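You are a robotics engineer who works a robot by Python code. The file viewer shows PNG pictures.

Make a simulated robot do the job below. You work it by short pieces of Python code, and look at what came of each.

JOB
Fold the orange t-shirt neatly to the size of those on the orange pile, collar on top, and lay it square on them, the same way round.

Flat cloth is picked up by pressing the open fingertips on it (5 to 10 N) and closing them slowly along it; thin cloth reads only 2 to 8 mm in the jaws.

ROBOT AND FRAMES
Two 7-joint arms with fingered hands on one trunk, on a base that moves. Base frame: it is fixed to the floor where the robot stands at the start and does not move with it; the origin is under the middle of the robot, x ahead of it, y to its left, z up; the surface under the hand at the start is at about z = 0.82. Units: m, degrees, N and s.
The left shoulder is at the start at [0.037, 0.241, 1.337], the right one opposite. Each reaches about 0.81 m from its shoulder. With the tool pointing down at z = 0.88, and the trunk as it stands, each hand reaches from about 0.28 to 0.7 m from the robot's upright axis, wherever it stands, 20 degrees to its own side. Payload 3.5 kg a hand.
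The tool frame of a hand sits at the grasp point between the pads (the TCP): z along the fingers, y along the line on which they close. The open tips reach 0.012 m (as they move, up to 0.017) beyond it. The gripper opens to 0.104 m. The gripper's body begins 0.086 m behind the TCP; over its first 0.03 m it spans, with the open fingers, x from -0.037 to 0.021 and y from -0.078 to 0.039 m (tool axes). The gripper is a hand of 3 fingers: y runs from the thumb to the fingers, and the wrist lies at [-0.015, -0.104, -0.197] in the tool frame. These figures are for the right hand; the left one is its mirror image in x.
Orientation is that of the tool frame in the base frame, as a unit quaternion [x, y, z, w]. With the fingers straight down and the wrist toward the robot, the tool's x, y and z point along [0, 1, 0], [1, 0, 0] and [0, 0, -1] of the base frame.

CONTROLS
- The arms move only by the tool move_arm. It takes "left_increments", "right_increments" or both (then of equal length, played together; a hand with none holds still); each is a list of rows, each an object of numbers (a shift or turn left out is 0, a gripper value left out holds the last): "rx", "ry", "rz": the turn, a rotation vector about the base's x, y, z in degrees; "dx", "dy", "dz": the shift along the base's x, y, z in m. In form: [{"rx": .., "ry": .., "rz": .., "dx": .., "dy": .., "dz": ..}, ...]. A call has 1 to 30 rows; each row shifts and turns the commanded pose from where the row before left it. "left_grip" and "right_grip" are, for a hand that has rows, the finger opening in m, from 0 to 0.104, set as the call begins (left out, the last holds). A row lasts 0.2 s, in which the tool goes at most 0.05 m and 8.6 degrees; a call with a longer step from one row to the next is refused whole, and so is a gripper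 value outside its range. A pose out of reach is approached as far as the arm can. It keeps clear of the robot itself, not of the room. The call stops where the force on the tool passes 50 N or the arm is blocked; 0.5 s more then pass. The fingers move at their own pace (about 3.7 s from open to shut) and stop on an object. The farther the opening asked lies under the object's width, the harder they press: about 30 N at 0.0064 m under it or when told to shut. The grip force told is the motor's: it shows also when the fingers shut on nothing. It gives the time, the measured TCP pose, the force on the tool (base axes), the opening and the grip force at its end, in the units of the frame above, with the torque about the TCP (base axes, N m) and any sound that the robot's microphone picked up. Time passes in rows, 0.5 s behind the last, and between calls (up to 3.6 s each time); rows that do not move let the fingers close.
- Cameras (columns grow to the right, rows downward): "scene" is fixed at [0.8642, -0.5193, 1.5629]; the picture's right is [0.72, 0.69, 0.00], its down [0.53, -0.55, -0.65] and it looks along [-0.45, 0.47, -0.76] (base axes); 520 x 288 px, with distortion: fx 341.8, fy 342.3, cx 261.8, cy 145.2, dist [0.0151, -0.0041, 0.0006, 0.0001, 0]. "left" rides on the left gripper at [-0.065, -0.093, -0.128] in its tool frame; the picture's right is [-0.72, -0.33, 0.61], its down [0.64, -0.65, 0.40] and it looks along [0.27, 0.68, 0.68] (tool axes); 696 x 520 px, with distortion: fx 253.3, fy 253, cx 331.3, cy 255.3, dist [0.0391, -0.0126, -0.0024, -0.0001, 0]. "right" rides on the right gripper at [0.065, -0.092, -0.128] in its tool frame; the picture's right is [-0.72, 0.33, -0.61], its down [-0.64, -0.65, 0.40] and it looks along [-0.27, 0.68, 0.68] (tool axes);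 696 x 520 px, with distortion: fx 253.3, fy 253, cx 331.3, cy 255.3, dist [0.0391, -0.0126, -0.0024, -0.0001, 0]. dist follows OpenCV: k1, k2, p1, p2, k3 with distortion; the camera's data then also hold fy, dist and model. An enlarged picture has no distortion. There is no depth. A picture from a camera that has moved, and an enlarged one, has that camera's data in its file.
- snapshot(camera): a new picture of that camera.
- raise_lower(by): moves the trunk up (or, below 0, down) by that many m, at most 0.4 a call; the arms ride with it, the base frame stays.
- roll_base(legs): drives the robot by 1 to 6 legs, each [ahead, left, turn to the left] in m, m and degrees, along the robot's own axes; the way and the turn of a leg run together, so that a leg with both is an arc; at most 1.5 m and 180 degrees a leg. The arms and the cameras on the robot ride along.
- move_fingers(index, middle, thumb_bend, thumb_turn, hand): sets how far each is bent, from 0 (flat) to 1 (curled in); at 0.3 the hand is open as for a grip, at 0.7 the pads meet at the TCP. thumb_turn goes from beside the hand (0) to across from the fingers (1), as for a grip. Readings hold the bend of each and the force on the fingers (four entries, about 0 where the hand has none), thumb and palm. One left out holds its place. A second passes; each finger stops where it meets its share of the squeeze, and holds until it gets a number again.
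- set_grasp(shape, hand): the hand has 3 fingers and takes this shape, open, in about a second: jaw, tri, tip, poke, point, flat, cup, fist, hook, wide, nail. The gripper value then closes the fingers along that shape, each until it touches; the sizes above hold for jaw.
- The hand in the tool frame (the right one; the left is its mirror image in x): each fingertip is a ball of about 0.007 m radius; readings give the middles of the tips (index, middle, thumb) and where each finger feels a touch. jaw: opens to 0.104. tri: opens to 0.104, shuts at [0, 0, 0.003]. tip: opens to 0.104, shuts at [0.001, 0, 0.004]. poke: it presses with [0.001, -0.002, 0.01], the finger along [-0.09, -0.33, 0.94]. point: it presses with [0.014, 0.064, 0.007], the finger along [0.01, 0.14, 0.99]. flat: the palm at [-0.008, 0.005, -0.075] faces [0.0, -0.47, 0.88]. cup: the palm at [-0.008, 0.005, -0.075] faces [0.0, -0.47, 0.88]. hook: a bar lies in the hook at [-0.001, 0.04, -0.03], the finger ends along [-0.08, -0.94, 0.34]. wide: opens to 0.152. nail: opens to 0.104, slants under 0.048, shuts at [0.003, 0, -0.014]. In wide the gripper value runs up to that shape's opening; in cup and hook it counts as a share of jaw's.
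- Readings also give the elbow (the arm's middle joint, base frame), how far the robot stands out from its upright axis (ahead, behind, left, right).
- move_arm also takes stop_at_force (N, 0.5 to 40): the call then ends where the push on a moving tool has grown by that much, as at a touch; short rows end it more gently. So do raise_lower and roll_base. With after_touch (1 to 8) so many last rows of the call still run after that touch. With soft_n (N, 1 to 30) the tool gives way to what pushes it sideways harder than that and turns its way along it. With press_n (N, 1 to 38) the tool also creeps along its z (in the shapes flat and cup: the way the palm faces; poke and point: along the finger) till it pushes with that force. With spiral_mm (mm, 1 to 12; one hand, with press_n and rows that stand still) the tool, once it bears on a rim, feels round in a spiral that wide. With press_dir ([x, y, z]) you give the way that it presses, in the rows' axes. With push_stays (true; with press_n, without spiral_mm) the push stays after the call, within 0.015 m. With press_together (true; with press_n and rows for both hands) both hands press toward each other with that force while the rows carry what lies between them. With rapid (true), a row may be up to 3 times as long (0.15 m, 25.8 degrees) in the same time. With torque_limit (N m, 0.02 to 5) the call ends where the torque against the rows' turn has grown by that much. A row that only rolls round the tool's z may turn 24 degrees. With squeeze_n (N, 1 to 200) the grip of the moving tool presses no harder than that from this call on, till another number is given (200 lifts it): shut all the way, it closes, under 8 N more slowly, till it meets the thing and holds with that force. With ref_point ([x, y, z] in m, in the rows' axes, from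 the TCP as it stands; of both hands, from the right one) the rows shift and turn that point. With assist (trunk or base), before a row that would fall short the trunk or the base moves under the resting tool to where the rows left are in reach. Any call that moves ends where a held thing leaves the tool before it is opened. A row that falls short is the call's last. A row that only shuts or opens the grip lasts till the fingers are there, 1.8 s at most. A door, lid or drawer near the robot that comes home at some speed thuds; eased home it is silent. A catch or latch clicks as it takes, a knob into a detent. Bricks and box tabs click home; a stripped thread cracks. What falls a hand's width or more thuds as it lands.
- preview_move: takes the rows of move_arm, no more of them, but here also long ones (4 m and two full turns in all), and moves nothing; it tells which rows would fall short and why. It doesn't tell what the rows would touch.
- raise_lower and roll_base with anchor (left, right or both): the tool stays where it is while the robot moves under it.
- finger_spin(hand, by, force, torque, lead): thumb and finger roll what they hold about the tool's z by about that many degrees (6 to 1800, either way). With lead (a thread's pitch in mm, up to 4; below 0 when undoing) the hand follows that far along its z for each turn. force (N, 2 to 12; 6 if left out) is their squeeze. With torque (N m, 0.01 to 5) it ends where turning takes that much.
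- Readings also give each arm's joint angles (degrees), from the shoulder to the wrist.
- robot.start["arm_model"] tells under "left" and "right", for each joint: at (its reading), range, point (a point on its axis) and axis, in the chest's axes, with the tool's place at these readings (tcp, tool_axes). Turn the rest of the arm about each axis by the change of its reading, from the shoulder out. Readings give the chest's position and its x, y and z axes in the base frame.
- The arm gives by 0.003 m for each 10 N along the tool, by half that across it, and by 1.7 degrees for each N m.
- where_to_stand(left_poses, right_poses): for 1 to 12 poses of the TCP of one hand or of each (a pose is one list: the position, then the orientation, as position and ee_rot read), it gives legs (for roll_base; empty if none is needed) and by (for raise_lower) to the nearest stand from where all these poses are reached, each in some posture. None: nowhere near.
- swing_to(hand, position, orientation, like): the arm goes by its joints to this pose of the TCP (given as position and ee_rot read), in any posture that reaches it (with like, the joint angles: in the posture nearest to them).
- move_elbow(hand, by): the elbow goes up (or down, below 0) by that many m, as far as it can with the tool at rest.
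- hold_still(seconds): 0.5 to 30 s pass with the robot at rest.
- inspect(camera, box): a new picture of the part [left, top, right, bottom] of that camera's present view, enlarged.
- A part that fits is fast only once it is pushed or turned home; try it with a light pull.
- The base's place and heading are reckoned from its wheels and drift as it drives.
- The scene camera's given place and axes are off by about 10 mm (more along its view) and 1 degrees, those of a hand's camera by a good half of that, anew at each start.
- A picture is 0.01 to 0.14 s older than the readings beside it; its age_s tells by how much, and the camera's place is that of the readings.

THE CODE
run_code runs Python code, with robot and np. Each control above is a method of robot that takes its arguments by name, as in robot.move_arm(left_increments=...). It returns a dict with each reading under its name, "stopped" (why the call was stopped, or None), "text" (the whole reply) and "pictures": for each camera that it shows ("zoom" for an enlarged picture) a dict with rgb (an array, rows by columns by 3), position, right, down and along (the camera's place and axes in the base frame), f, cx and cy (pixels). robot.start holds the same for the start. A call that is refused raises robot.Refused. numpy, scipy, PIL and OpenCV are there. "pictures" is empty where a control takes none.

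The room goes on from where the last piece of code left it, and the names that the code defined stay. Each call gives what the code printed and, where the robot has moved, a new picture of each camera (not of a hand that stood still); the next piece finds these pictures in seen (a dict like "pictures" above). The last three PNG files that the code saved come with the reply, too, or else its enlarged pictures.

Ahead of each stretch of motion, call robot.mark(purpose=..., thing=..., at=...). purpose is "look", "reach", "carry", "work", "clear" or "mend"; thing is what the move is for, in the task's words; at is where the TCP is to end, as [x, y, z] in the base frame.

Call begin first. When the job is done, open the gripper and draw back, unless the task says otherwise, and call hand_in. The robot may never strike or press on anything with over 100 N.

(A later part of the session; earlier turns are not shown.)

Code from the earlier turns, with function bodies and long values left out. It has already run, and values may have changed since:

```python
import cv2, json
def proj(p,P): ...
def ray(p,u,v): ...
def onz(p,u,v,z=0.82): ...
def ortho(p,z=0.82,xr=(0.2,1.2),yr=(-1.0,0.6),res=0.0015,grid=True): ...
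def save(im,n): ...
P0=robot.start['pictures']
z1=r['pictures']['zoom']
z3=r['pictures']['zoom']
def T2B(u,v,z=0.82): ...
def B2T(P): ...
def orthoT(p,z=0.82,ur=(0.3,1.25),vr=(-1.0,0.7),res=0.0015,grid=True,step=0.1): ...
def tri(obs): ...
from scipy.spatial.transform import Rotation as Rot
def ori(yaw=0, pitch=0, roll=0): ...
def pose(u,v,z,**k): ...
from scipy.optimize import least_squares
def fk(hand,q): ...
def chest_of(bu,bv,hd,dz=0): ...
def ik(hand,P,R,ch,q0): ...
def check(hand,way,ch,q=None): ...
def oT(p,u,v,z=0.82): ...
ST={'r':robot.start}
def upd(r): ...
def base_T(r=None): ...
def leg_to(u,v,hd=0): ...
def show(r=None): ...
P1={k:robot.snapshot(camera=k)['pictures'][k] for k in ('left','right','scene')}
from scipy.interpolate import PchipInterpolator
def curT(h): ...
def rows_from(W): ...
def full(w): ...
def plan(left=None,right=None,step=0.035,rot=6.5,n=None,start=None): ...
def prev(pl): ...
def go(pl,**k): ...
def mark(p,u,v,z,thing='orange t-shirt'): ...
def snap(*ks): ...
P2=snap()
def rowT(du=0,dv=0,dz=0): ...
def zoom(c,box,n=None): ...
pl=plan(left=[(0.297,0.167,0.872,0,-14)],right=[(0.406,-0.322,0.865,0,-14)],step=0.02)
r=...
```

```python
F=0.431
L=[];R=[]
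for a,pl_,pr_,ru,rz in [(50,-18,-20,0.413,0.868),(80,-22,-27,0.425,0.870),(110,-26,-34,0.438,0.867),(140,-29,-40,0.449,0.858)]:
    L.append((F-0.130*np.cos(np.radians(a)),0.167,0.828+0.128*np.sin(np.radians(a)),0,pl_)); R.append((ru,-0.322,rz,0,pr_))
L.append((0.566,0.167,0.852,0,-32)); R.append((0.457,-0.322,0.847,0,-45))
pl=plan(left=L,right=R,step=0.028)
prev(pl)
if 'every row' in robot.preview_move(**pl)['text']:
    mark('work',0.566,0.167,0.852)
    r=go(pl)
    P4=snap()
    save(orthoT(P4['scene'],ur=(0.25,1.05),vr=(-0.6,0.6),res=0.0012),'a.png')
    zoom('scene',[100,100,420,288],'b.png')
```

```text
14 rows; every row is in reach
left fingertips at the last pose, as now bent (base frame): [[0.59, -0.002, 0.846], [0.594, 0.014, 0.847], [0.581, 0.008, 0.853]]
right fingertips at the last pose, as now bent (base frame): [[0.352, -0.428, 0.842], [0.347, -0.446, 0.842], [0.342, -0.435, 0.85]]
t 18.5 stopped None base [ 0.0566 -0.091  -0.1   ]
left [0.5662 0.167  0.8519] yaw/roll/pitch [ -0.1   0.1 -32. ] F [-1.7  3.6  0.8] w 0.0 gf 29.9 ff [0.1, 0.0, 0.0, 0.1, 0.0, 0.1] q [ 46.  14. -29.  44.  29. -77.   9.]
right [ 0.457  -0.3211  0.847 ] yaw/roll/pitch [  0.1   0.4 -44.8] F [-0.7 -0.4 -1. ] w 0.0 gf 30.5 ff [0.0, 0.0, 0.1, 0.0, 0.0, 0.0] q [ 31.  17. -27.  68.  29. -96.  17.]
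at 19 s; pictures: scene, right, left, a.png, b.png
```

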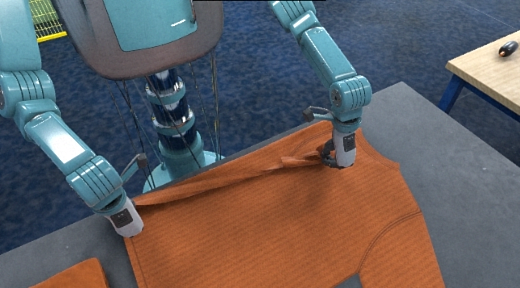

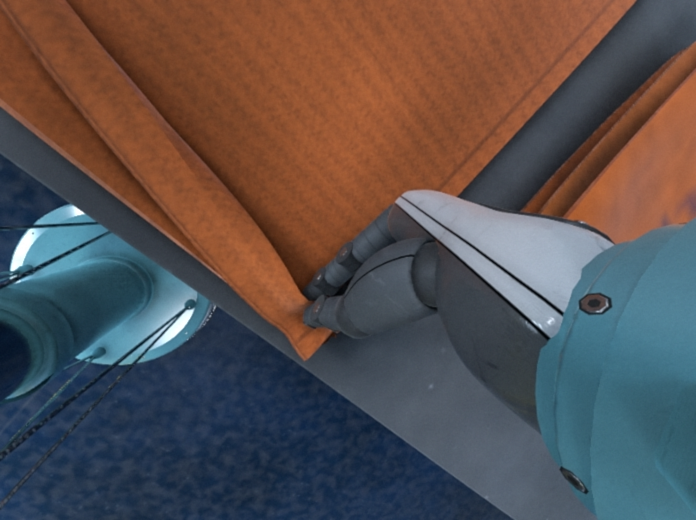

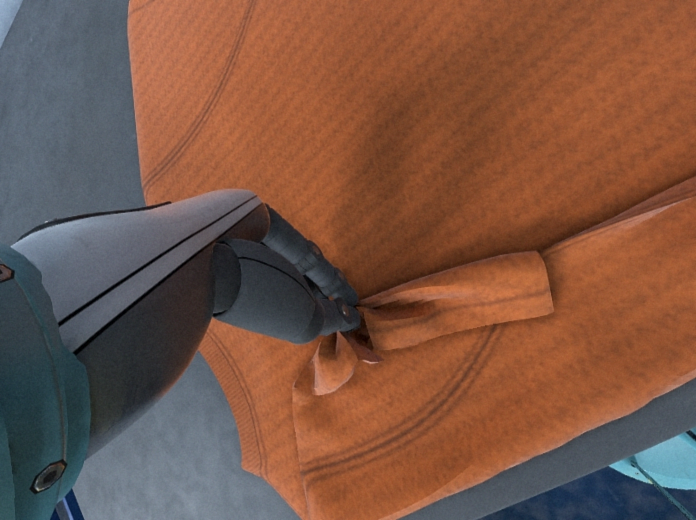

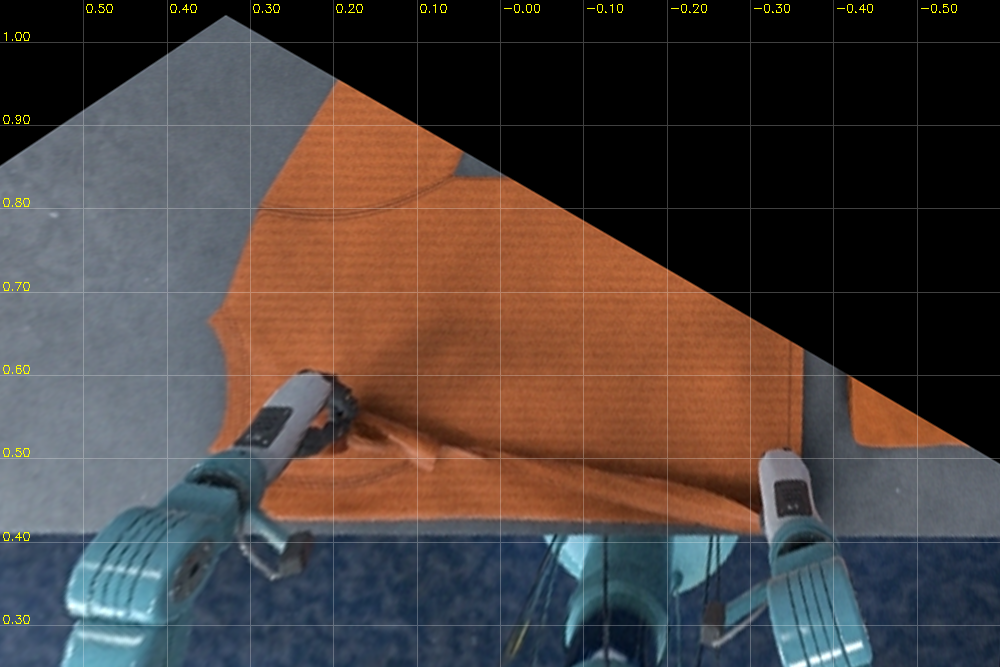

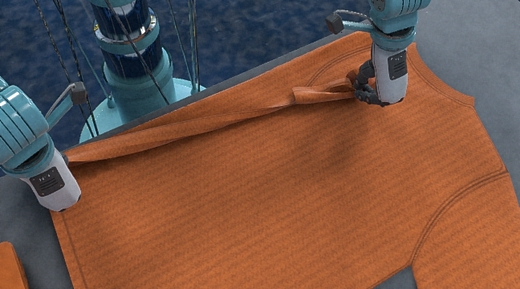

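```python
def by_thumb(u,v,z,p,w,yaw=0):
    y=-(w/2+0.0075); a=np.radians(p); b=np.radians(yaw)
    f=-(y*np.cos(a)+0.003*np.sin(a))
    return (u+f*np.cos(b),v+f*np.sin(b),z-(y*np.sin(a)-0.003*np.cos(a)),yaw,p)
L=[by_thumb(0.557,0.167,0.856,-30,0.014),by_thumb(0.558,0.167,0.856,-22,0.028),by_thumb(0.561,0.167,0.851,-10,0.04)]
R=[by_thumb(0.448,-0.321,0.855,-42,0.014),by_thumb(0.449,-0.321,0.858,-30,0.028),by_thumb(0.452,-0.321,0.853,-15,0.04)]
W={'left':np.array([curT('left')]+[full(w) for w in L]),'right':np.array([curT('right')]+[full(w) for w in R])}
def timed(W,t,n):
    return {h+'_increments':rows_from(PchipInterpolator(t,w)(np.linspace(0,t[-1],n+1))) for h,w in W.items()}
pl=timed(W,[0,3,5.5,8],8); prev(pl)
r=go(pl,left_grip=0.04,right_grip=0.04)
P5=snap()
save(orthoT(P5['scene'],ur=(0.25,1.05),vr=(-0.6,0.6),res=0.0012),'a.png')
zoom('scene',[100,100,420,288],'b.png');
```

```text
8 rows; every row is in reach
left fingertips at the last pose, as now bent (base frame): [[0.613, -0.008, 0.844], [0.616, 0.01, 0.845], [0.603, 0.001, 0.847]]
right fingertips at the last pose, as now bent (base frame): [[0.376, -0.435, 0.844], [0.371, -0.453, 0.844], [0.363, -0.44, 0.847]]
t 21.8 stopped None base [ 0.0566 -0.091  -0.1   ]
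left [0.5882 0.1669 0.8491] yaw/roll/pitch [ -0.1   0.1 -10.3] F [-0.6  1.1  0.3] w 0.04 gf 0.1 ff [0.0, 0.0, 0.1, 0.0, 0.0, 0.1] q [ 31.  21. -27.  68.  22. -62.  18.]
right [ 0.4796 -0.3215  0.8489] yaw/roll/pitch [ -0.   -0.5 -15.4] F [-0.8 -0.1 -0.4] w 0.0407 gf 0.1 ff [0.0, 0.0, 0.1, 0.0, 0.1, 0.0] q [ 14.  24. -25.  95.  17. -76.  26.]
at 22 s; pictures: scene, right, left, a.png, b.png
```

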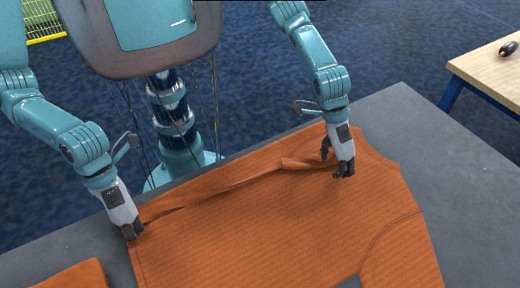

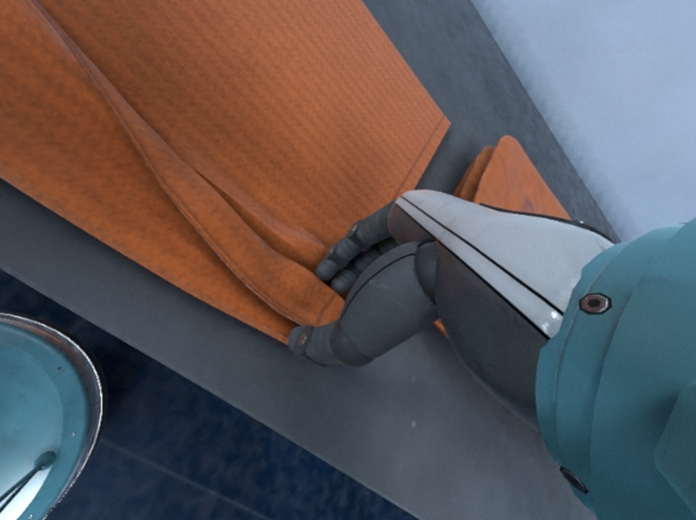

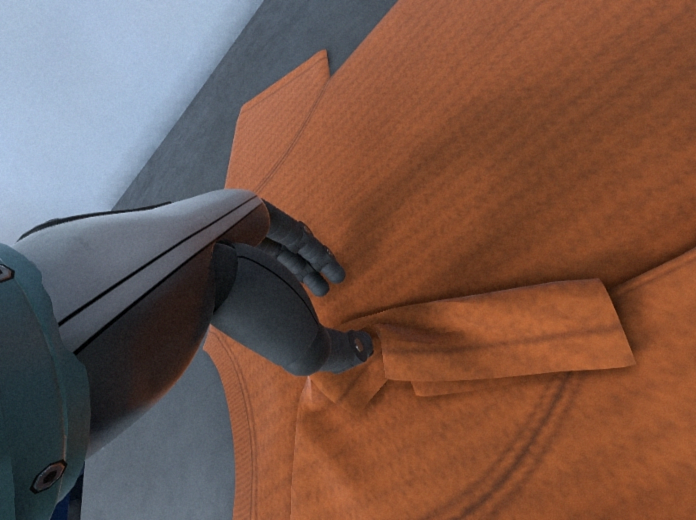

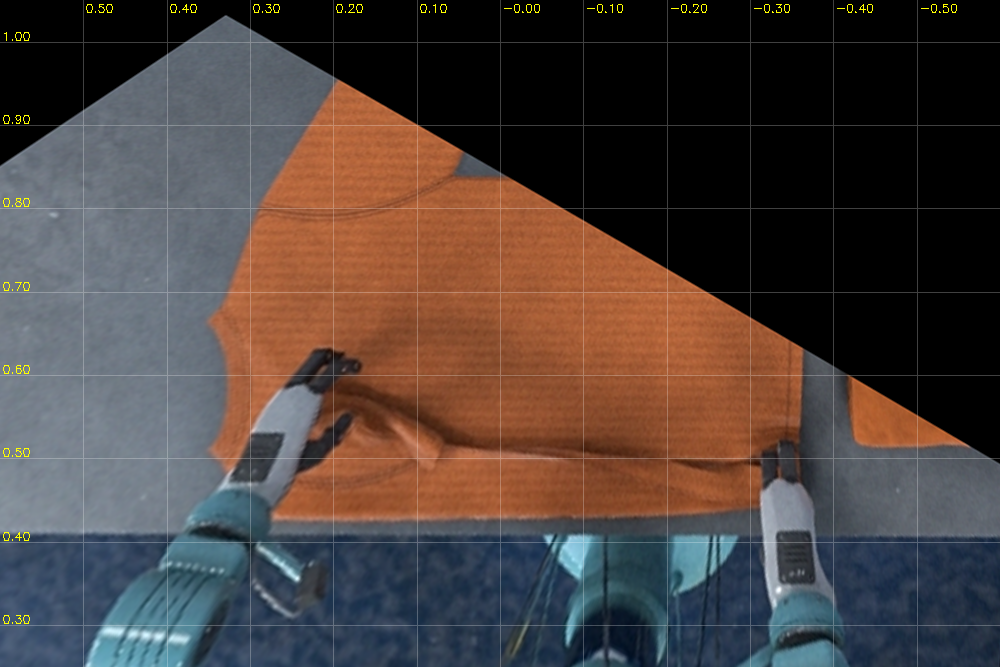

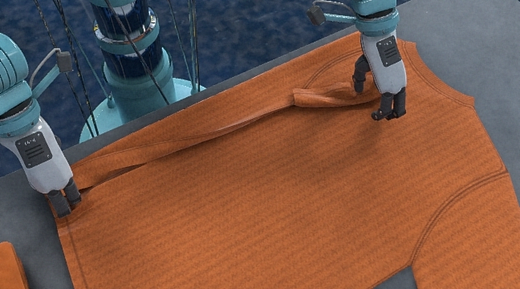

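```python
za=zoom('right',[100,150,400,400],'a.png'); zb=zoom('left',[270,230,660,470],'b.png'); zc=zoom('scene',[110,170,230,260],'c.png')
```

```text
at 22 s; pictures: a.png, b.png, c.png
```

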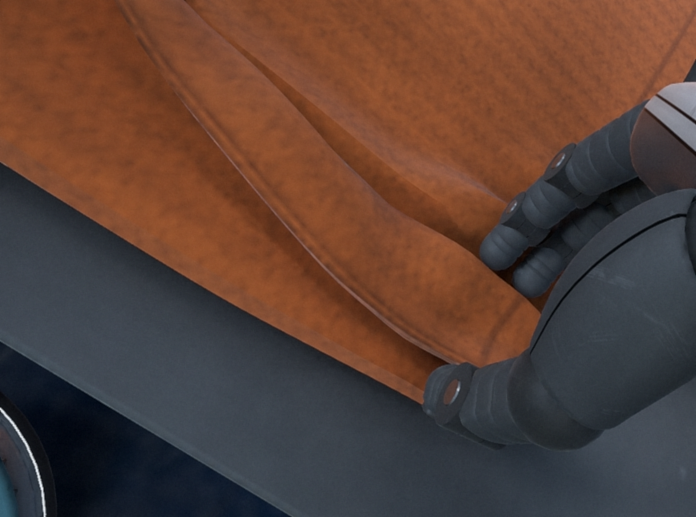

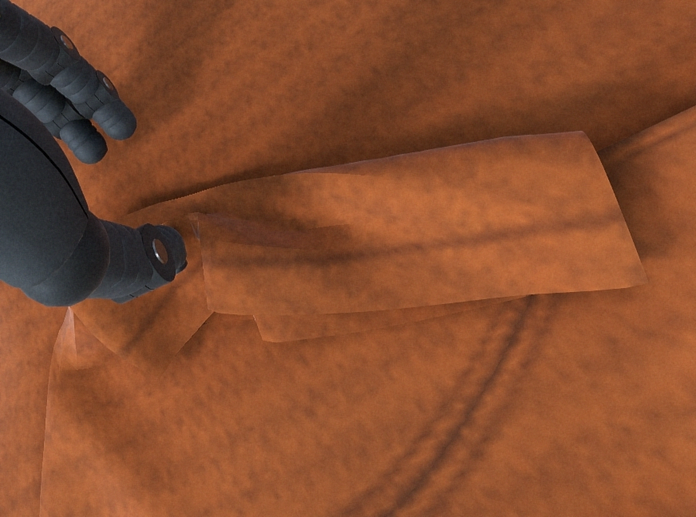

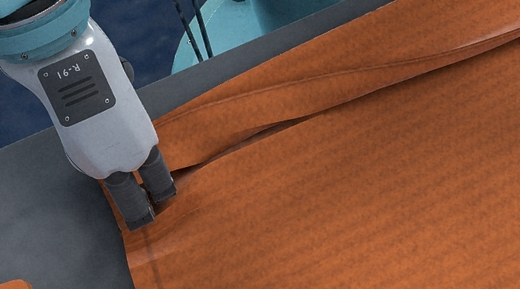

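```python
def omask(rgb):
    f=rgb.astype(float); return (f[...,0]-f[...,2])/(f.sum(2)+30)
from skimage import measure
```

```text
Traceback (most recent call last):
  File "code18", line 4, in <module>
    from skimage import measure
ModuleNotFoundError: No module named 'skimage'
at 22 s; pictures: none, as the robot has not moved
```

```python
def omask(rgb):
    f=rgb.astype(float); return (f[...,0]-f[...,2])/(f.sum(2)+30)
def edgepts(p):
    m=(omask(p['rgb'])>0.12).astype(np.uint8)
    m=cv2.morphologyEx(m,cv2.MORPH_OPEN,np.ones((3,3),np.uint8))
    big=cv2.resize(cv2.GaussianBlur(m.astype(np.float32),(0,0),0.8),None,fx=4,fy=4,interpolation=cv2.INTER_LINEAR)
    cs,_=cv2.findContours((big>0.5).astype(np.uint8),cv2.RETR_EXTERNAL,cv2.CHAIN_APPROX_NONE)
    c=max(cs,key=cv2.contourArea)[::12,0].astype(float); c=(c+0.5)/4-0.5
    H,Wd=m.shape; return c[(c[:,0]>4)&(c[:,0]<Wd-5)&(c[:,1]>4)&(c[:,1]<H-5)]
def norm_rays(p,uv):
    K=np.array([[p['f'],0,p['cx']],[0,p.get('fy',p['f']),p['cy']],[0,0,1.]])
    dist=np.array(p['dist'],float) if p.get('dist') is not None else np.zeros(5)
    q=cv2.undistortPointsIter(uv.reshape(-1,1,2),K,dist,None,None,(3,100,1e-9))[:,0]
    return np.c_[q,np.ones(len(q))]
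def corr(p,c):
    M=np.array([p['right'],p['down'],p['along']]).T; M2=M@Rot.from_rotvec(c[:3]).as_matrix()
    q=dict(p); q['position']=np.array(p['position'])+M@c[3:6]; q['right'],q['down'],q['along']=M2.T; return q
poly0=np.array([(0.695,0.348),(0.68,0.332),(0.56,0.29),(0.392,0.181),(0.475,0.047),(0.52,0.064),(0.521,-0.348),(1.008,-0.35),(1.008,0.058),(1.06,0.042),(1.143,0.168),(0.975,0.283),(0.868,0.328),(0.852,0.345)])
def segd(X,poly):
    a=poly[:-1];b=poly[1:];d=b-a;Ln=np.linalg.norm(d,axis=1);t=((X[:,None]-a)*d).sum(-1)/Ln**2
    n=np.c_[d[:,1],-d[:,0]]/Ln[:,None]; s=((X[:,None]-a)*n).sum(-1); return s,t
obs=[]
for key,P,odo in [('scene',P0,0),('left',P0,0),('right',P0,0),('left',P1,1),('right',P1,1),('left',P2,1),('right',P2,1)]:
    p=P[key]; rr=norm_rays(p,edgepts(p)); obs.append([key,p,odo,rr])
def back(p,rr,z=0.822):
    D=rr@np.array([p['right'],p['down'],p['along']]); o=np.array(p['position']); s=(z-o[2])/D[:,2]
    return B2T(o+D*s[:,None])[:,:2], s*np.linalg.norm(D,axis=1)**2/np.abs(D[:,2])**0.5/p['f']
idx={'scene':0,'left':6,'right':12}
def pts(x,o):
    X,sg=back(corr(o[1],x[idx[o[0]]:idx[o[0]]+6]),o[3])
    if o[2]: X=X+x[18:20]+x[20]*np.c_[-X[:,1],X[:,0]]
    return X,sg
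x=np.r_[np.zeros(21),poly0.ravel()]
for gate in (0.02,0.01,0.005):
    asg=[]
    for o in obs:
        X,sg=pts(x,o); s,t=segd(X,x[21:].reshape(-1,2)); c=np.where((t>0.08)&(t<0.92),np.abs(s),9); j=c.argmin(1); ok=c.min(1)<gate+sg*0.5
        asg.append((np.where(ok)[0],j[ok]))
    def res(x):
        out=[]
        for o,(i,j) in zip(obs,asg):
            X,sg=pts(x,o); s,t=segd(X[i],x[21:].reshape(-1,2)); out.append(s[np.arange(len(i)),j]/(sg[i]*0.6+0.0005)*0.4)
        pr=np.r_[[0.012]*3,[0.008,0.008,0.015],([0.007]*3+[0.004]*3)*2,0.003,0.003,0.004,[0.02]*28]
        out.append((x-np.r_[np.zeros(21),poly0.ravel()])/pr)
        return np.concatenate(out)
    sol=least_squares(res,x,loss='soft_l1'); x=sol.x
    print(gate,np.sqrt(np.mean(sol.fun**2)),[len(a[0]) for a in asg])
CAL={k:x[i:i+6].copy() for k,i in idx.items()}
for k in CAL: print(k,np.round(np.degrees(CAL[k][:3]),2),np.round(CAL[k][3:],4))
print('odo',x[18:21]); POLY=x[21:].reshape(-1,2); print(np.round(POLY,4))
def cc(k,p): return corr(p,CAL[k])
X,e=tri([(cc('right',z1),166,385),(cc('scene',z3),274,198)]);print('pile top corner',B2T(X),e)
X,e=tri([(cc('right',z1),24,329),(cc('scene',z3),371,161)]);print('hem corner',B2T(X),e)
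```

```text
0.02 0.756138321653985 [112, 231, 228, 299, 164, 223, 196]
0.01 0.35983586397763084 [116, 222, 209, 292, 161, 226, 185]
0.005 0.2276309194617039 [116, 227, 207, 292, 162, 229, 175]
scene [0.49 0.01 0.41] [-0.0005  0.0044  0.0129]
left [ 0.27 -0.06 -0.69] [-0.0046  0.0009 -0.0012]
right [ 0.29 -0.16  0.07] [ 0.0071  0.0023 -0.0098]
odo [ 0.00021419  0.00015499 -0.00013186]
[[ 0.6945  0.3486]
 [ 0.6799  0.3363]
 [ 0.5591  0.2931]
 [ 0.3891  0.1877]
 [ 0.4769  0.0458]
 [ 0.5238  0.0664]
 [ 0.521  -0.3517]
 [ 1.0185 -0.3542]
 [ 1.0206  0.0605]
 [ 1.0769  0.0458]
 [ 1.1628  0.1772]
 [ 0.9843  0.2914]
 [ 0.8725  0.3337]
 [ 0.8549  0.3485]]
pile top corner [ 0.54318613 -0.41100065  0.87018851] [array([-2., -4.]), array([-3. , -0.4])]
hem corner [ 0.52160806 -0.34940122  0.82210295] [array([-1.2, -2.8]), array([-2. , -0.1])]
at 22 s; pictures: none, as the robot has not moved
```

```python
def tips(h,r=None):
    r=r or ST['r']; return np.array(r[h+'_position'])+Rot.from_quat(r[h+'_ee_rot']).apply(np.array(r[h+'_fingertips']))
def overlay(p,k,P,rad=0.007,sc=1):
    im=p['rgb'].copy()
    for pp,col in ((p,(255,0,0)),(cc(k,p),(0,255,0))):
        for X in P:
            q=proj(pp,X); d=(X-pp['position'])@pp['along']
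            if np.all(np.isfinite(q)): cv2.circle(im,(int(q[0]),int(q[1])),int(pp['f']*rad/d),col,1)
    return im
save(overlay(za,'right',tips('right')),'a.png'); save(overlay(zb,'left',tips('left')),'b.png'); save(overlay(zc,'scene',tips('right')),'c.png')
print(np.round(B2T(tips('right')),4),np.round(B2T(tips('left')),4))
```

```text
[[ 0.5052 -0.3159  0.8382]
 [ 0.5048 -0.3316  0.8379]
 [ 0.4513 -0.3213  0.8532]] [[0.6137 0.1608 0.84  ]
 [0.6139 0.1787 0.8409]
 [0.5602 0.1665 0.8511]]
at 22 s; pictures: a.png, b.png, c.png
```

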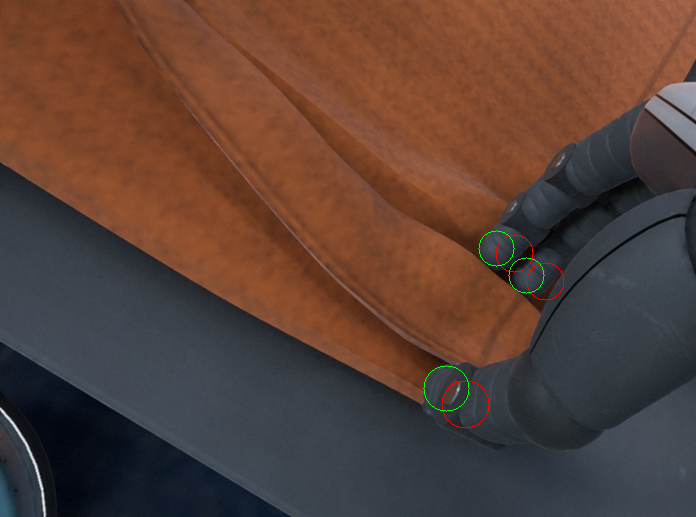

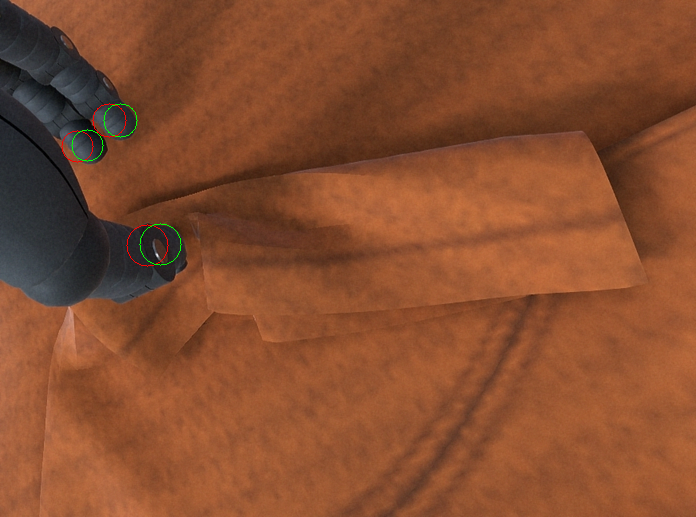

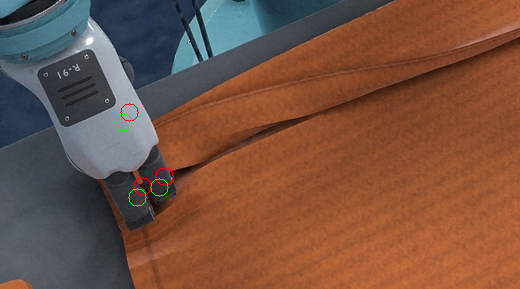

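```python
a=orthoT(cc('right',z1),z=0.868,ur=(0.48,0.9),vr=(-0.8,-0.35),res=0.0008,step=0.05)
b=orthoT(cc('right',P1['right']),z=0.868,ur=(0.48,0.9),vr=(-0.8,-0.35),res=0.0008,step=0.05)
c=orthoT(cc('left',P1['left']),z=0.868,ur=(0.48,0.9),vr=(-0.8,-0.35),res=0.0008,step=0.05)
save(np.hstack([a,b,c]),'a.png')
save(orthoT(cc('scene',P5['scene']),z=0.825,ur=(0.35,0.95),vr=(-0.45,0.4),res=0.0008,step=0.05),'b.png')
a=orthoT(cc('right',P5['right']),z=0.83,ur=(0.38,0.68),vr=(-0.4,0.0),res=0.0006,step=0.05)
b=orthoT(cc('left',P5['left']),z=0.83,ur=(0.38,0.68),vr=(0.0,0.36),res=0.0006,step=0.05)
save(np.hstack([b,a]),'c.png')
```

```text
at 22 s; pictures: a.png, b.png, c.png
```

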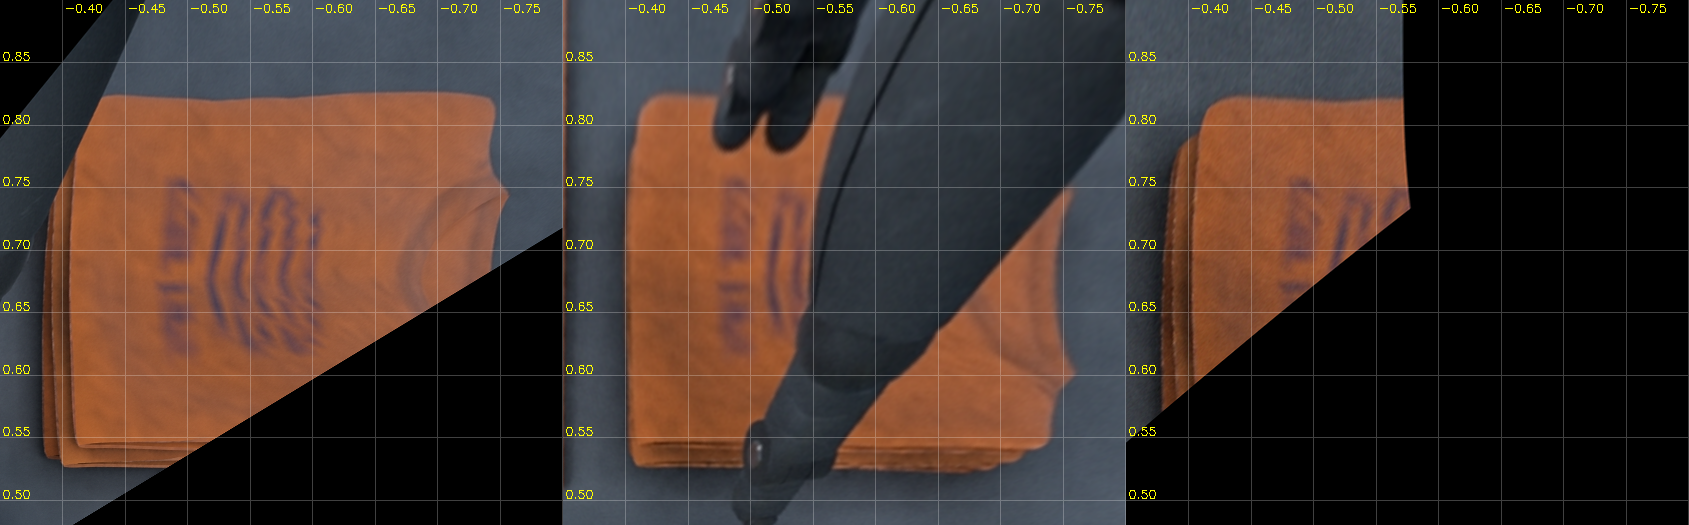

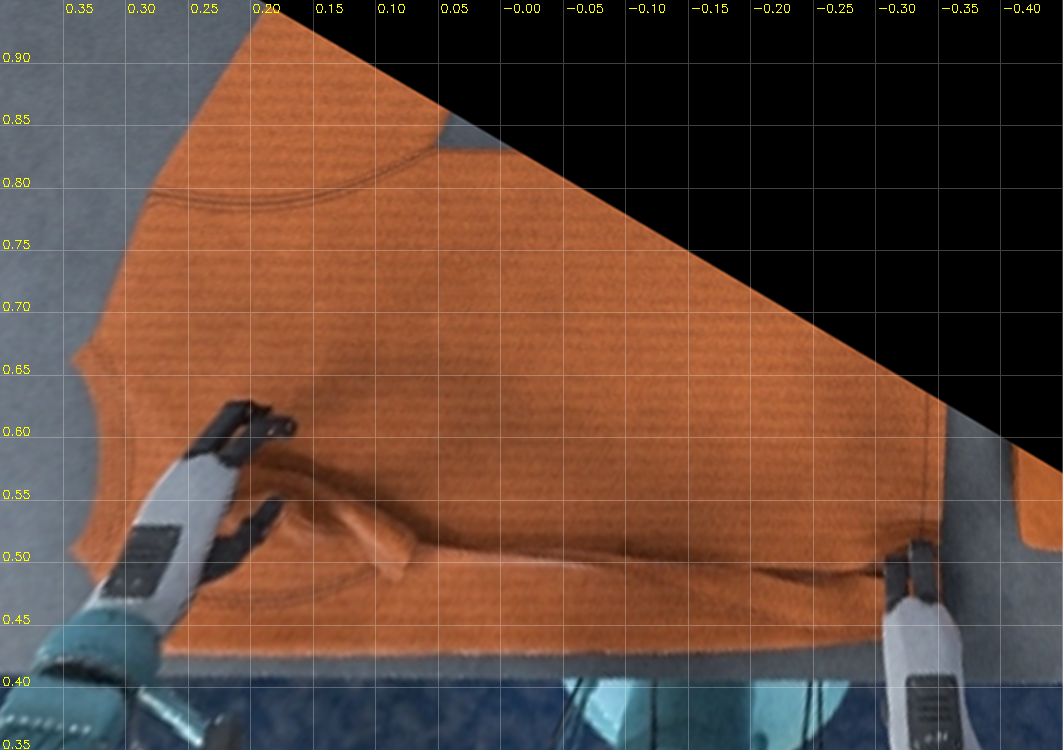

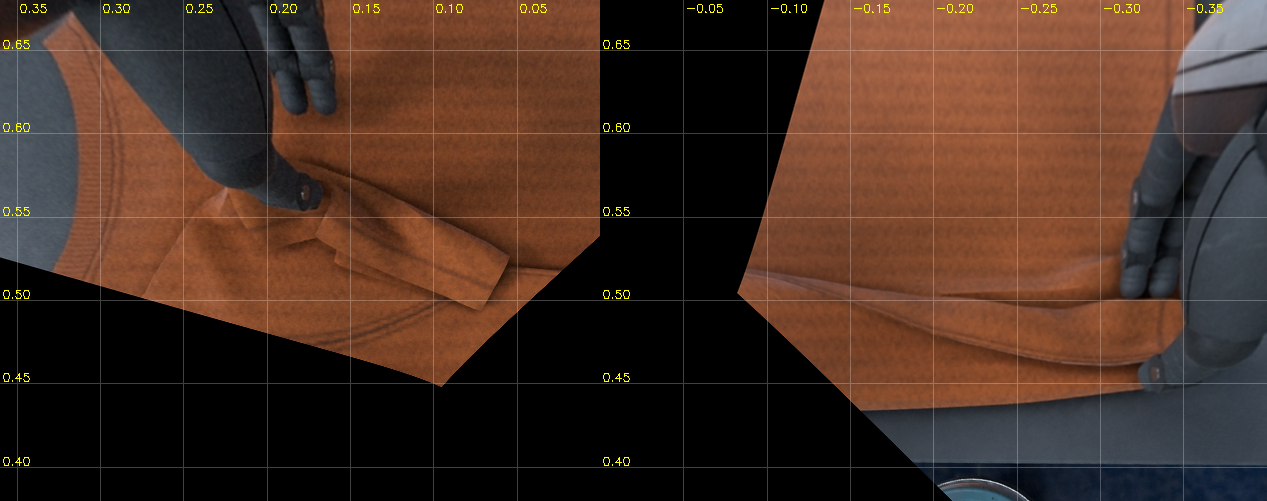

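```python
L=[by_thumb(0.556,0.160,0.843,4,0.04),by_thumb(0.562,0.155,0.837,10,0.04),by_thumb(0.645,0.128,0.836,14,0.04),by_thumb(0.665,0.128,0.875,14,0.04)]
R=[by_thumb(0.450,-0.318,0.845,4,0.04),by_thumb(0.458,-0.316,0.838,10,0.04),by_thumb(0.550,-0.316,0.839,14,0.04),by_thumb(0.570,-0.316,0.88,14,0.04)]
W={'left':np.array([curT('left')]+[full(w) for w in L]),'right':np.array([curT('right')]+[full(w) for w in R])}
pl=timed(W,[0,3.5,5,11,14],14); prev(pl)
if 'every row' in robot.preview_move(**pl)['text']:
    mark('work',*L[-1][:3])
    r=go(pl)
    P6=snap()
    save(orthoT(cc('scene',P6['scene']),z=0.825,ur=(0.35,0.95),vr=(-0.45,0.4),res=0.0008,step=0.05),'a.png')
    zoom('scene',[100,100,420,288],'b.png')
```

```text
14 rows; every row is in reach
left fingertips at the last pose, as now bent (base frame): [[0.725, -0.08, 0.887], [0.729, -0.064, 0.887], [0.675, -0.06, 0.875]]
right fingertips at the last pose, as now bent (base frame): [[0.513, -0.47, 0.892], [0.509, -0.486, 0.892], [0.46, -0.461, 0.879]]
t 25.1 stopped None base [ 0.0566 -0.091  -0.1   ]
left [0.6917 0.1278 0.8847] yaw/roll/pitch [-0.1 -0.3 13.9] F [ 0.9 -1.3 -0.5] w 0.04 gf 0.1 ff [0.0, 0.0, 0.0, 0.0, 0.0, 0.0] q [ 36.  13. -28.  58.   6. -36.  26.]
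right [ 0.5959 -0.3164  0.8894] yaw/roll/pitch [-0.   0.2 14. ] F [-0.  -0.2 -0.1] w 0.0407 gf 0.1 ff [0.1, 0.0, 0.0, 0.0, 0.0, 0.0] q [ 16.  21. -24.  89.   1. -47.  31.]
at 26 s; pictures: scene, right, left, a.png, b.png
```

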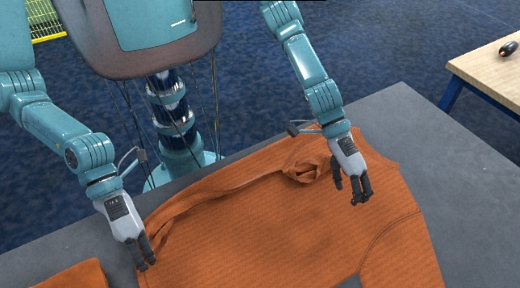

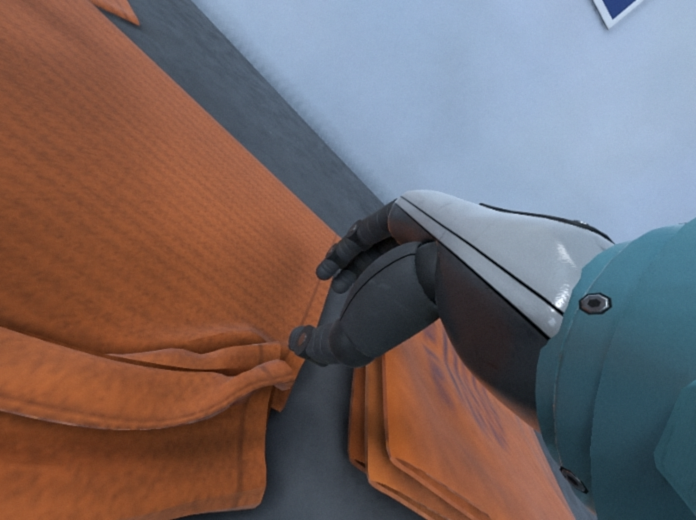

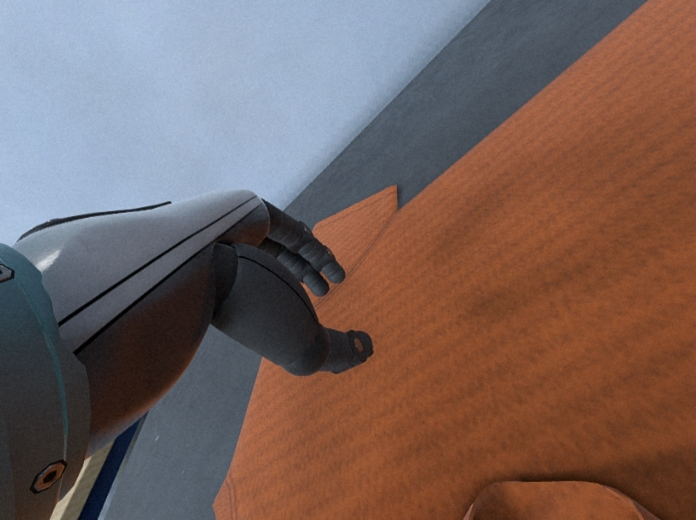

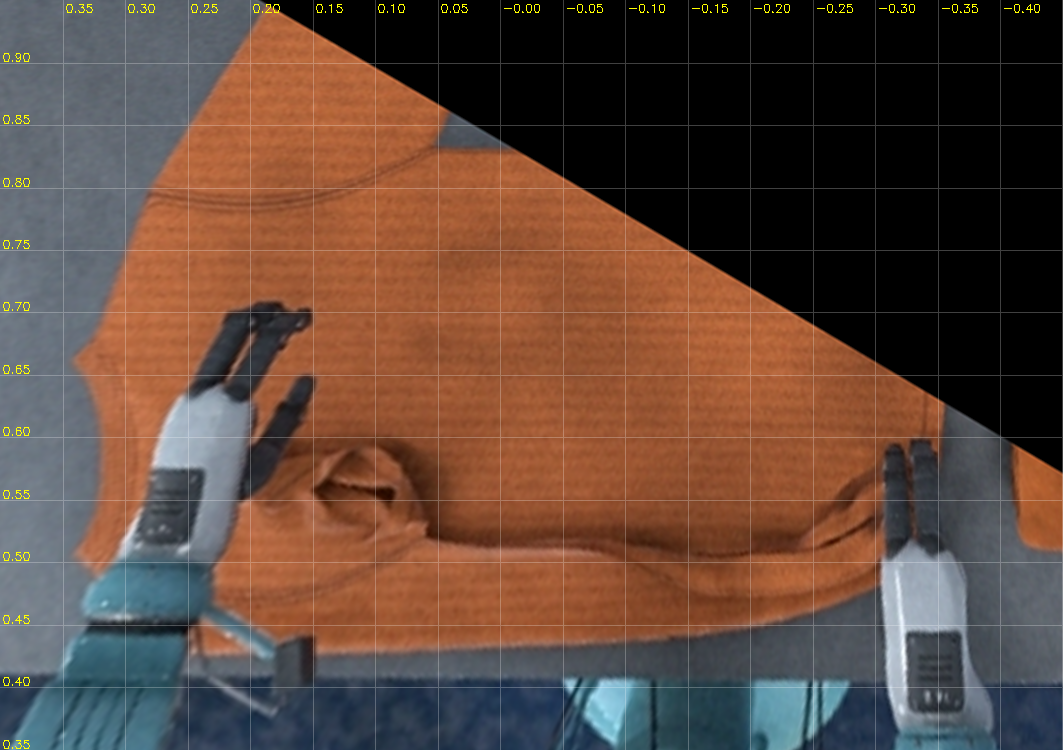

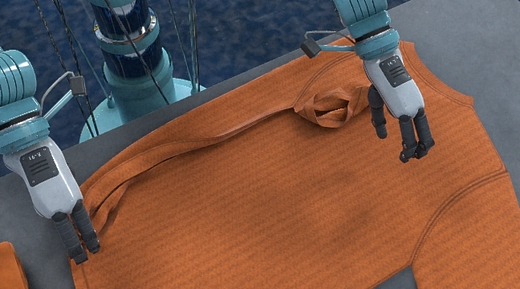

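```python
za=zoom('right',[0,270,340,520],'a.png'); zb=zoom('scene',[260,130,360,200],'b.png'); zc=zoom('scene',[110,180,240,270],'c.png')
```

```text
at 26 s; pictures: a.png, b.png, c.png
```

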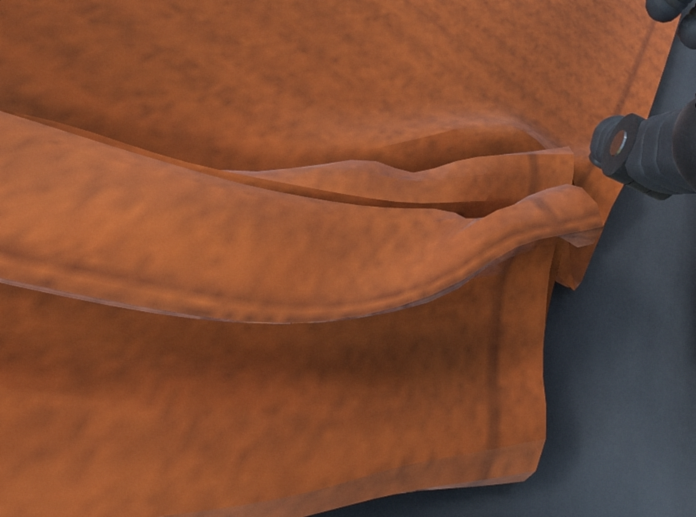

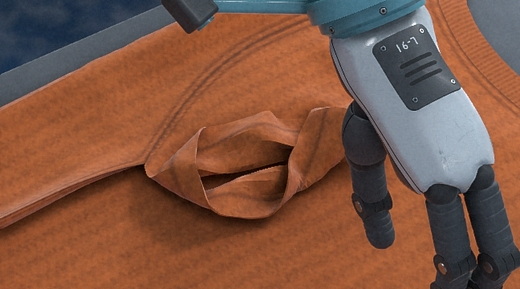

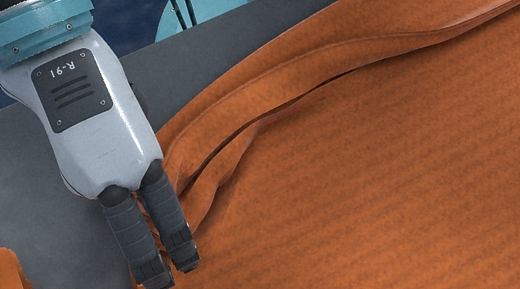

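```python
mark('mend',0.56,0.19,0.895)
pl=plan(left=[(0.56,0.195,0.895,0,5)],right=[(0.535,-0.338,0.885,0,8)],step=0.03)
r=go(pl)
P7=snap()
za2=zoom('right',[130,220,400,420],'a.png'); zb2=zoom('left',[270,230,600,470],'b.png')
a=orthoT(cc('right',P7['right']),z=0.84,ur=(0.42,0.66),vr=(-0.42,-0.1),res=0.0005,step=0.05)
b=orthoT(cc('left',P7['left']),z=0.84,ur=(0.42,0.66),vr=(0.02,0.32),res=0.0005,step=0.05)
save(np.hstack([b,a]),'c.png')
```

```text
t 27.6 stopped None base [ 0.0566 -0.091  -0.1   ]
left [0.5595 0.1955 0.8947] yaw/roll/pitch [-0.1  0.1  5.6] F [ 0.5 -0.8  0.5] w 0.04 gf 0.1 ff [0.0, 0.0, 0.0, 0.1, 0.1, 0.0] q [ 15.  31. -22.  95.  16. -55.  26.]
right [ 0.535  -0.3378  0.8851] yaw/roll/pitch [0.1 0.  8.3] F [ 0.2 -0.2  0.2] w 0.0407 gf 0.1 ff [0.0, 0.0, 0.0, 0.1, 0.1, 0.1] q [  9.  28. -24. 101.   6. -54.  32.]
at 28 s; pictures: scene, right, left, a.png, b.png, c.png
```

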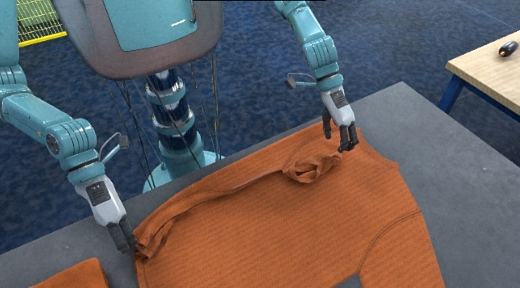

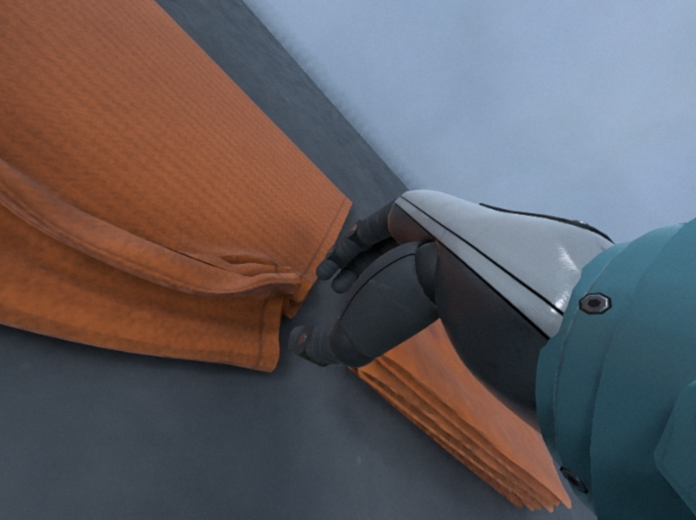

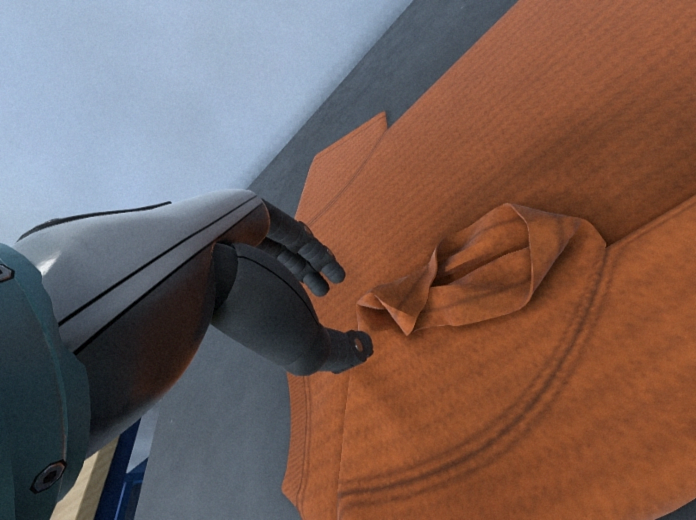

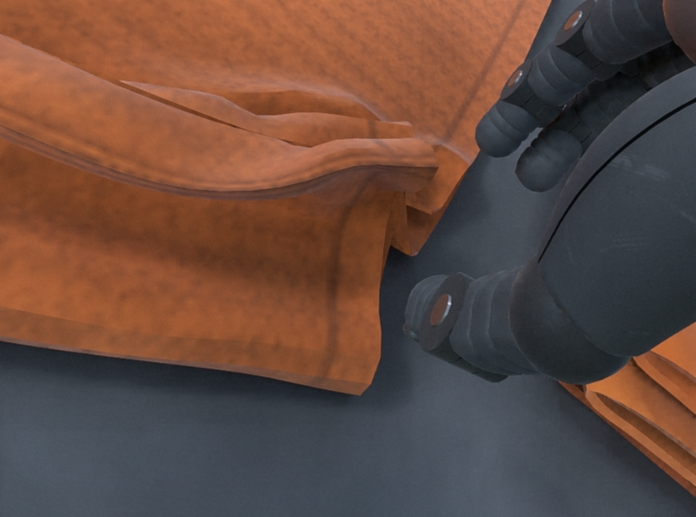

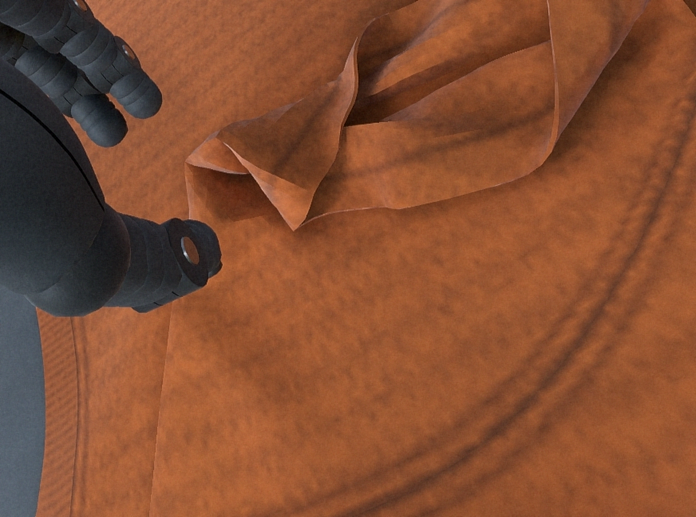

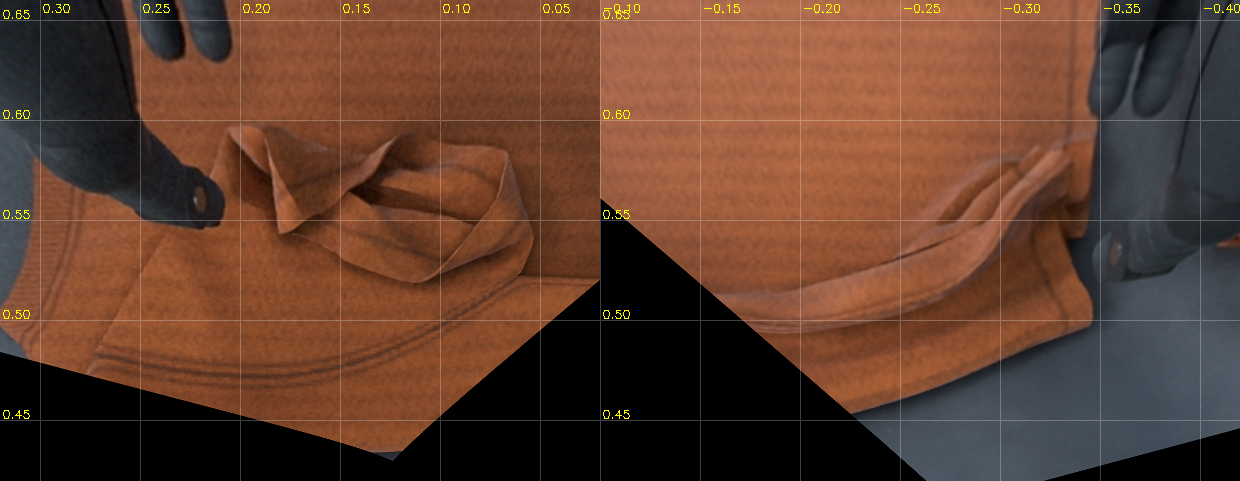

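```python
zs1=zoom('scene',[272,138,358,192]); zs2=zoom('scene',[115,215,201,269])
up=lambda im,s=2: cv2.resize(im,None,fx=s,fy=s,interpolation=cv2.INTER_CUBIC)
save(up(zs1['rgb']),'a.png'); save(up(zs2['rgb']),'b.png')
zb3=zoom('left',[340,170,630,370],'c.png')
for nm,o in [('corner',[(za,600,229),(za2,436,168)]),('crease top',[(za,575,186),(za2,418,140)]),('fold corner',[(za,537,474),(za2,365,392)]),('pleat1',[(za,572,148),(za2,408,123)])]:
    X,e=tri([(cc('right',p),u,v) for p,u,v in o]); print(nm,np.round(B2T(X),4),e)
```

```text
corner [ 0.5451 -0.3238  0.8742] [array([ 1. , -0.1]), array([-1. ,  0.1])]
crease top [ 0.5595 -0.3179  0.8632] [array([ 3.2, -0.4]), array([-3.2,  0.2])]
fold corner [ 0.5053 -0.3518  0.8278] [array([-3.3,  1.2]), array([ 3. , -0.4])]
pleat1 [ 0.5826 -0.3184  0.8447] [array([-1.3,  0.3]), array([ 1.3, -0.1])]
at 28 s; pictures: a.png, b.png, c.png
```

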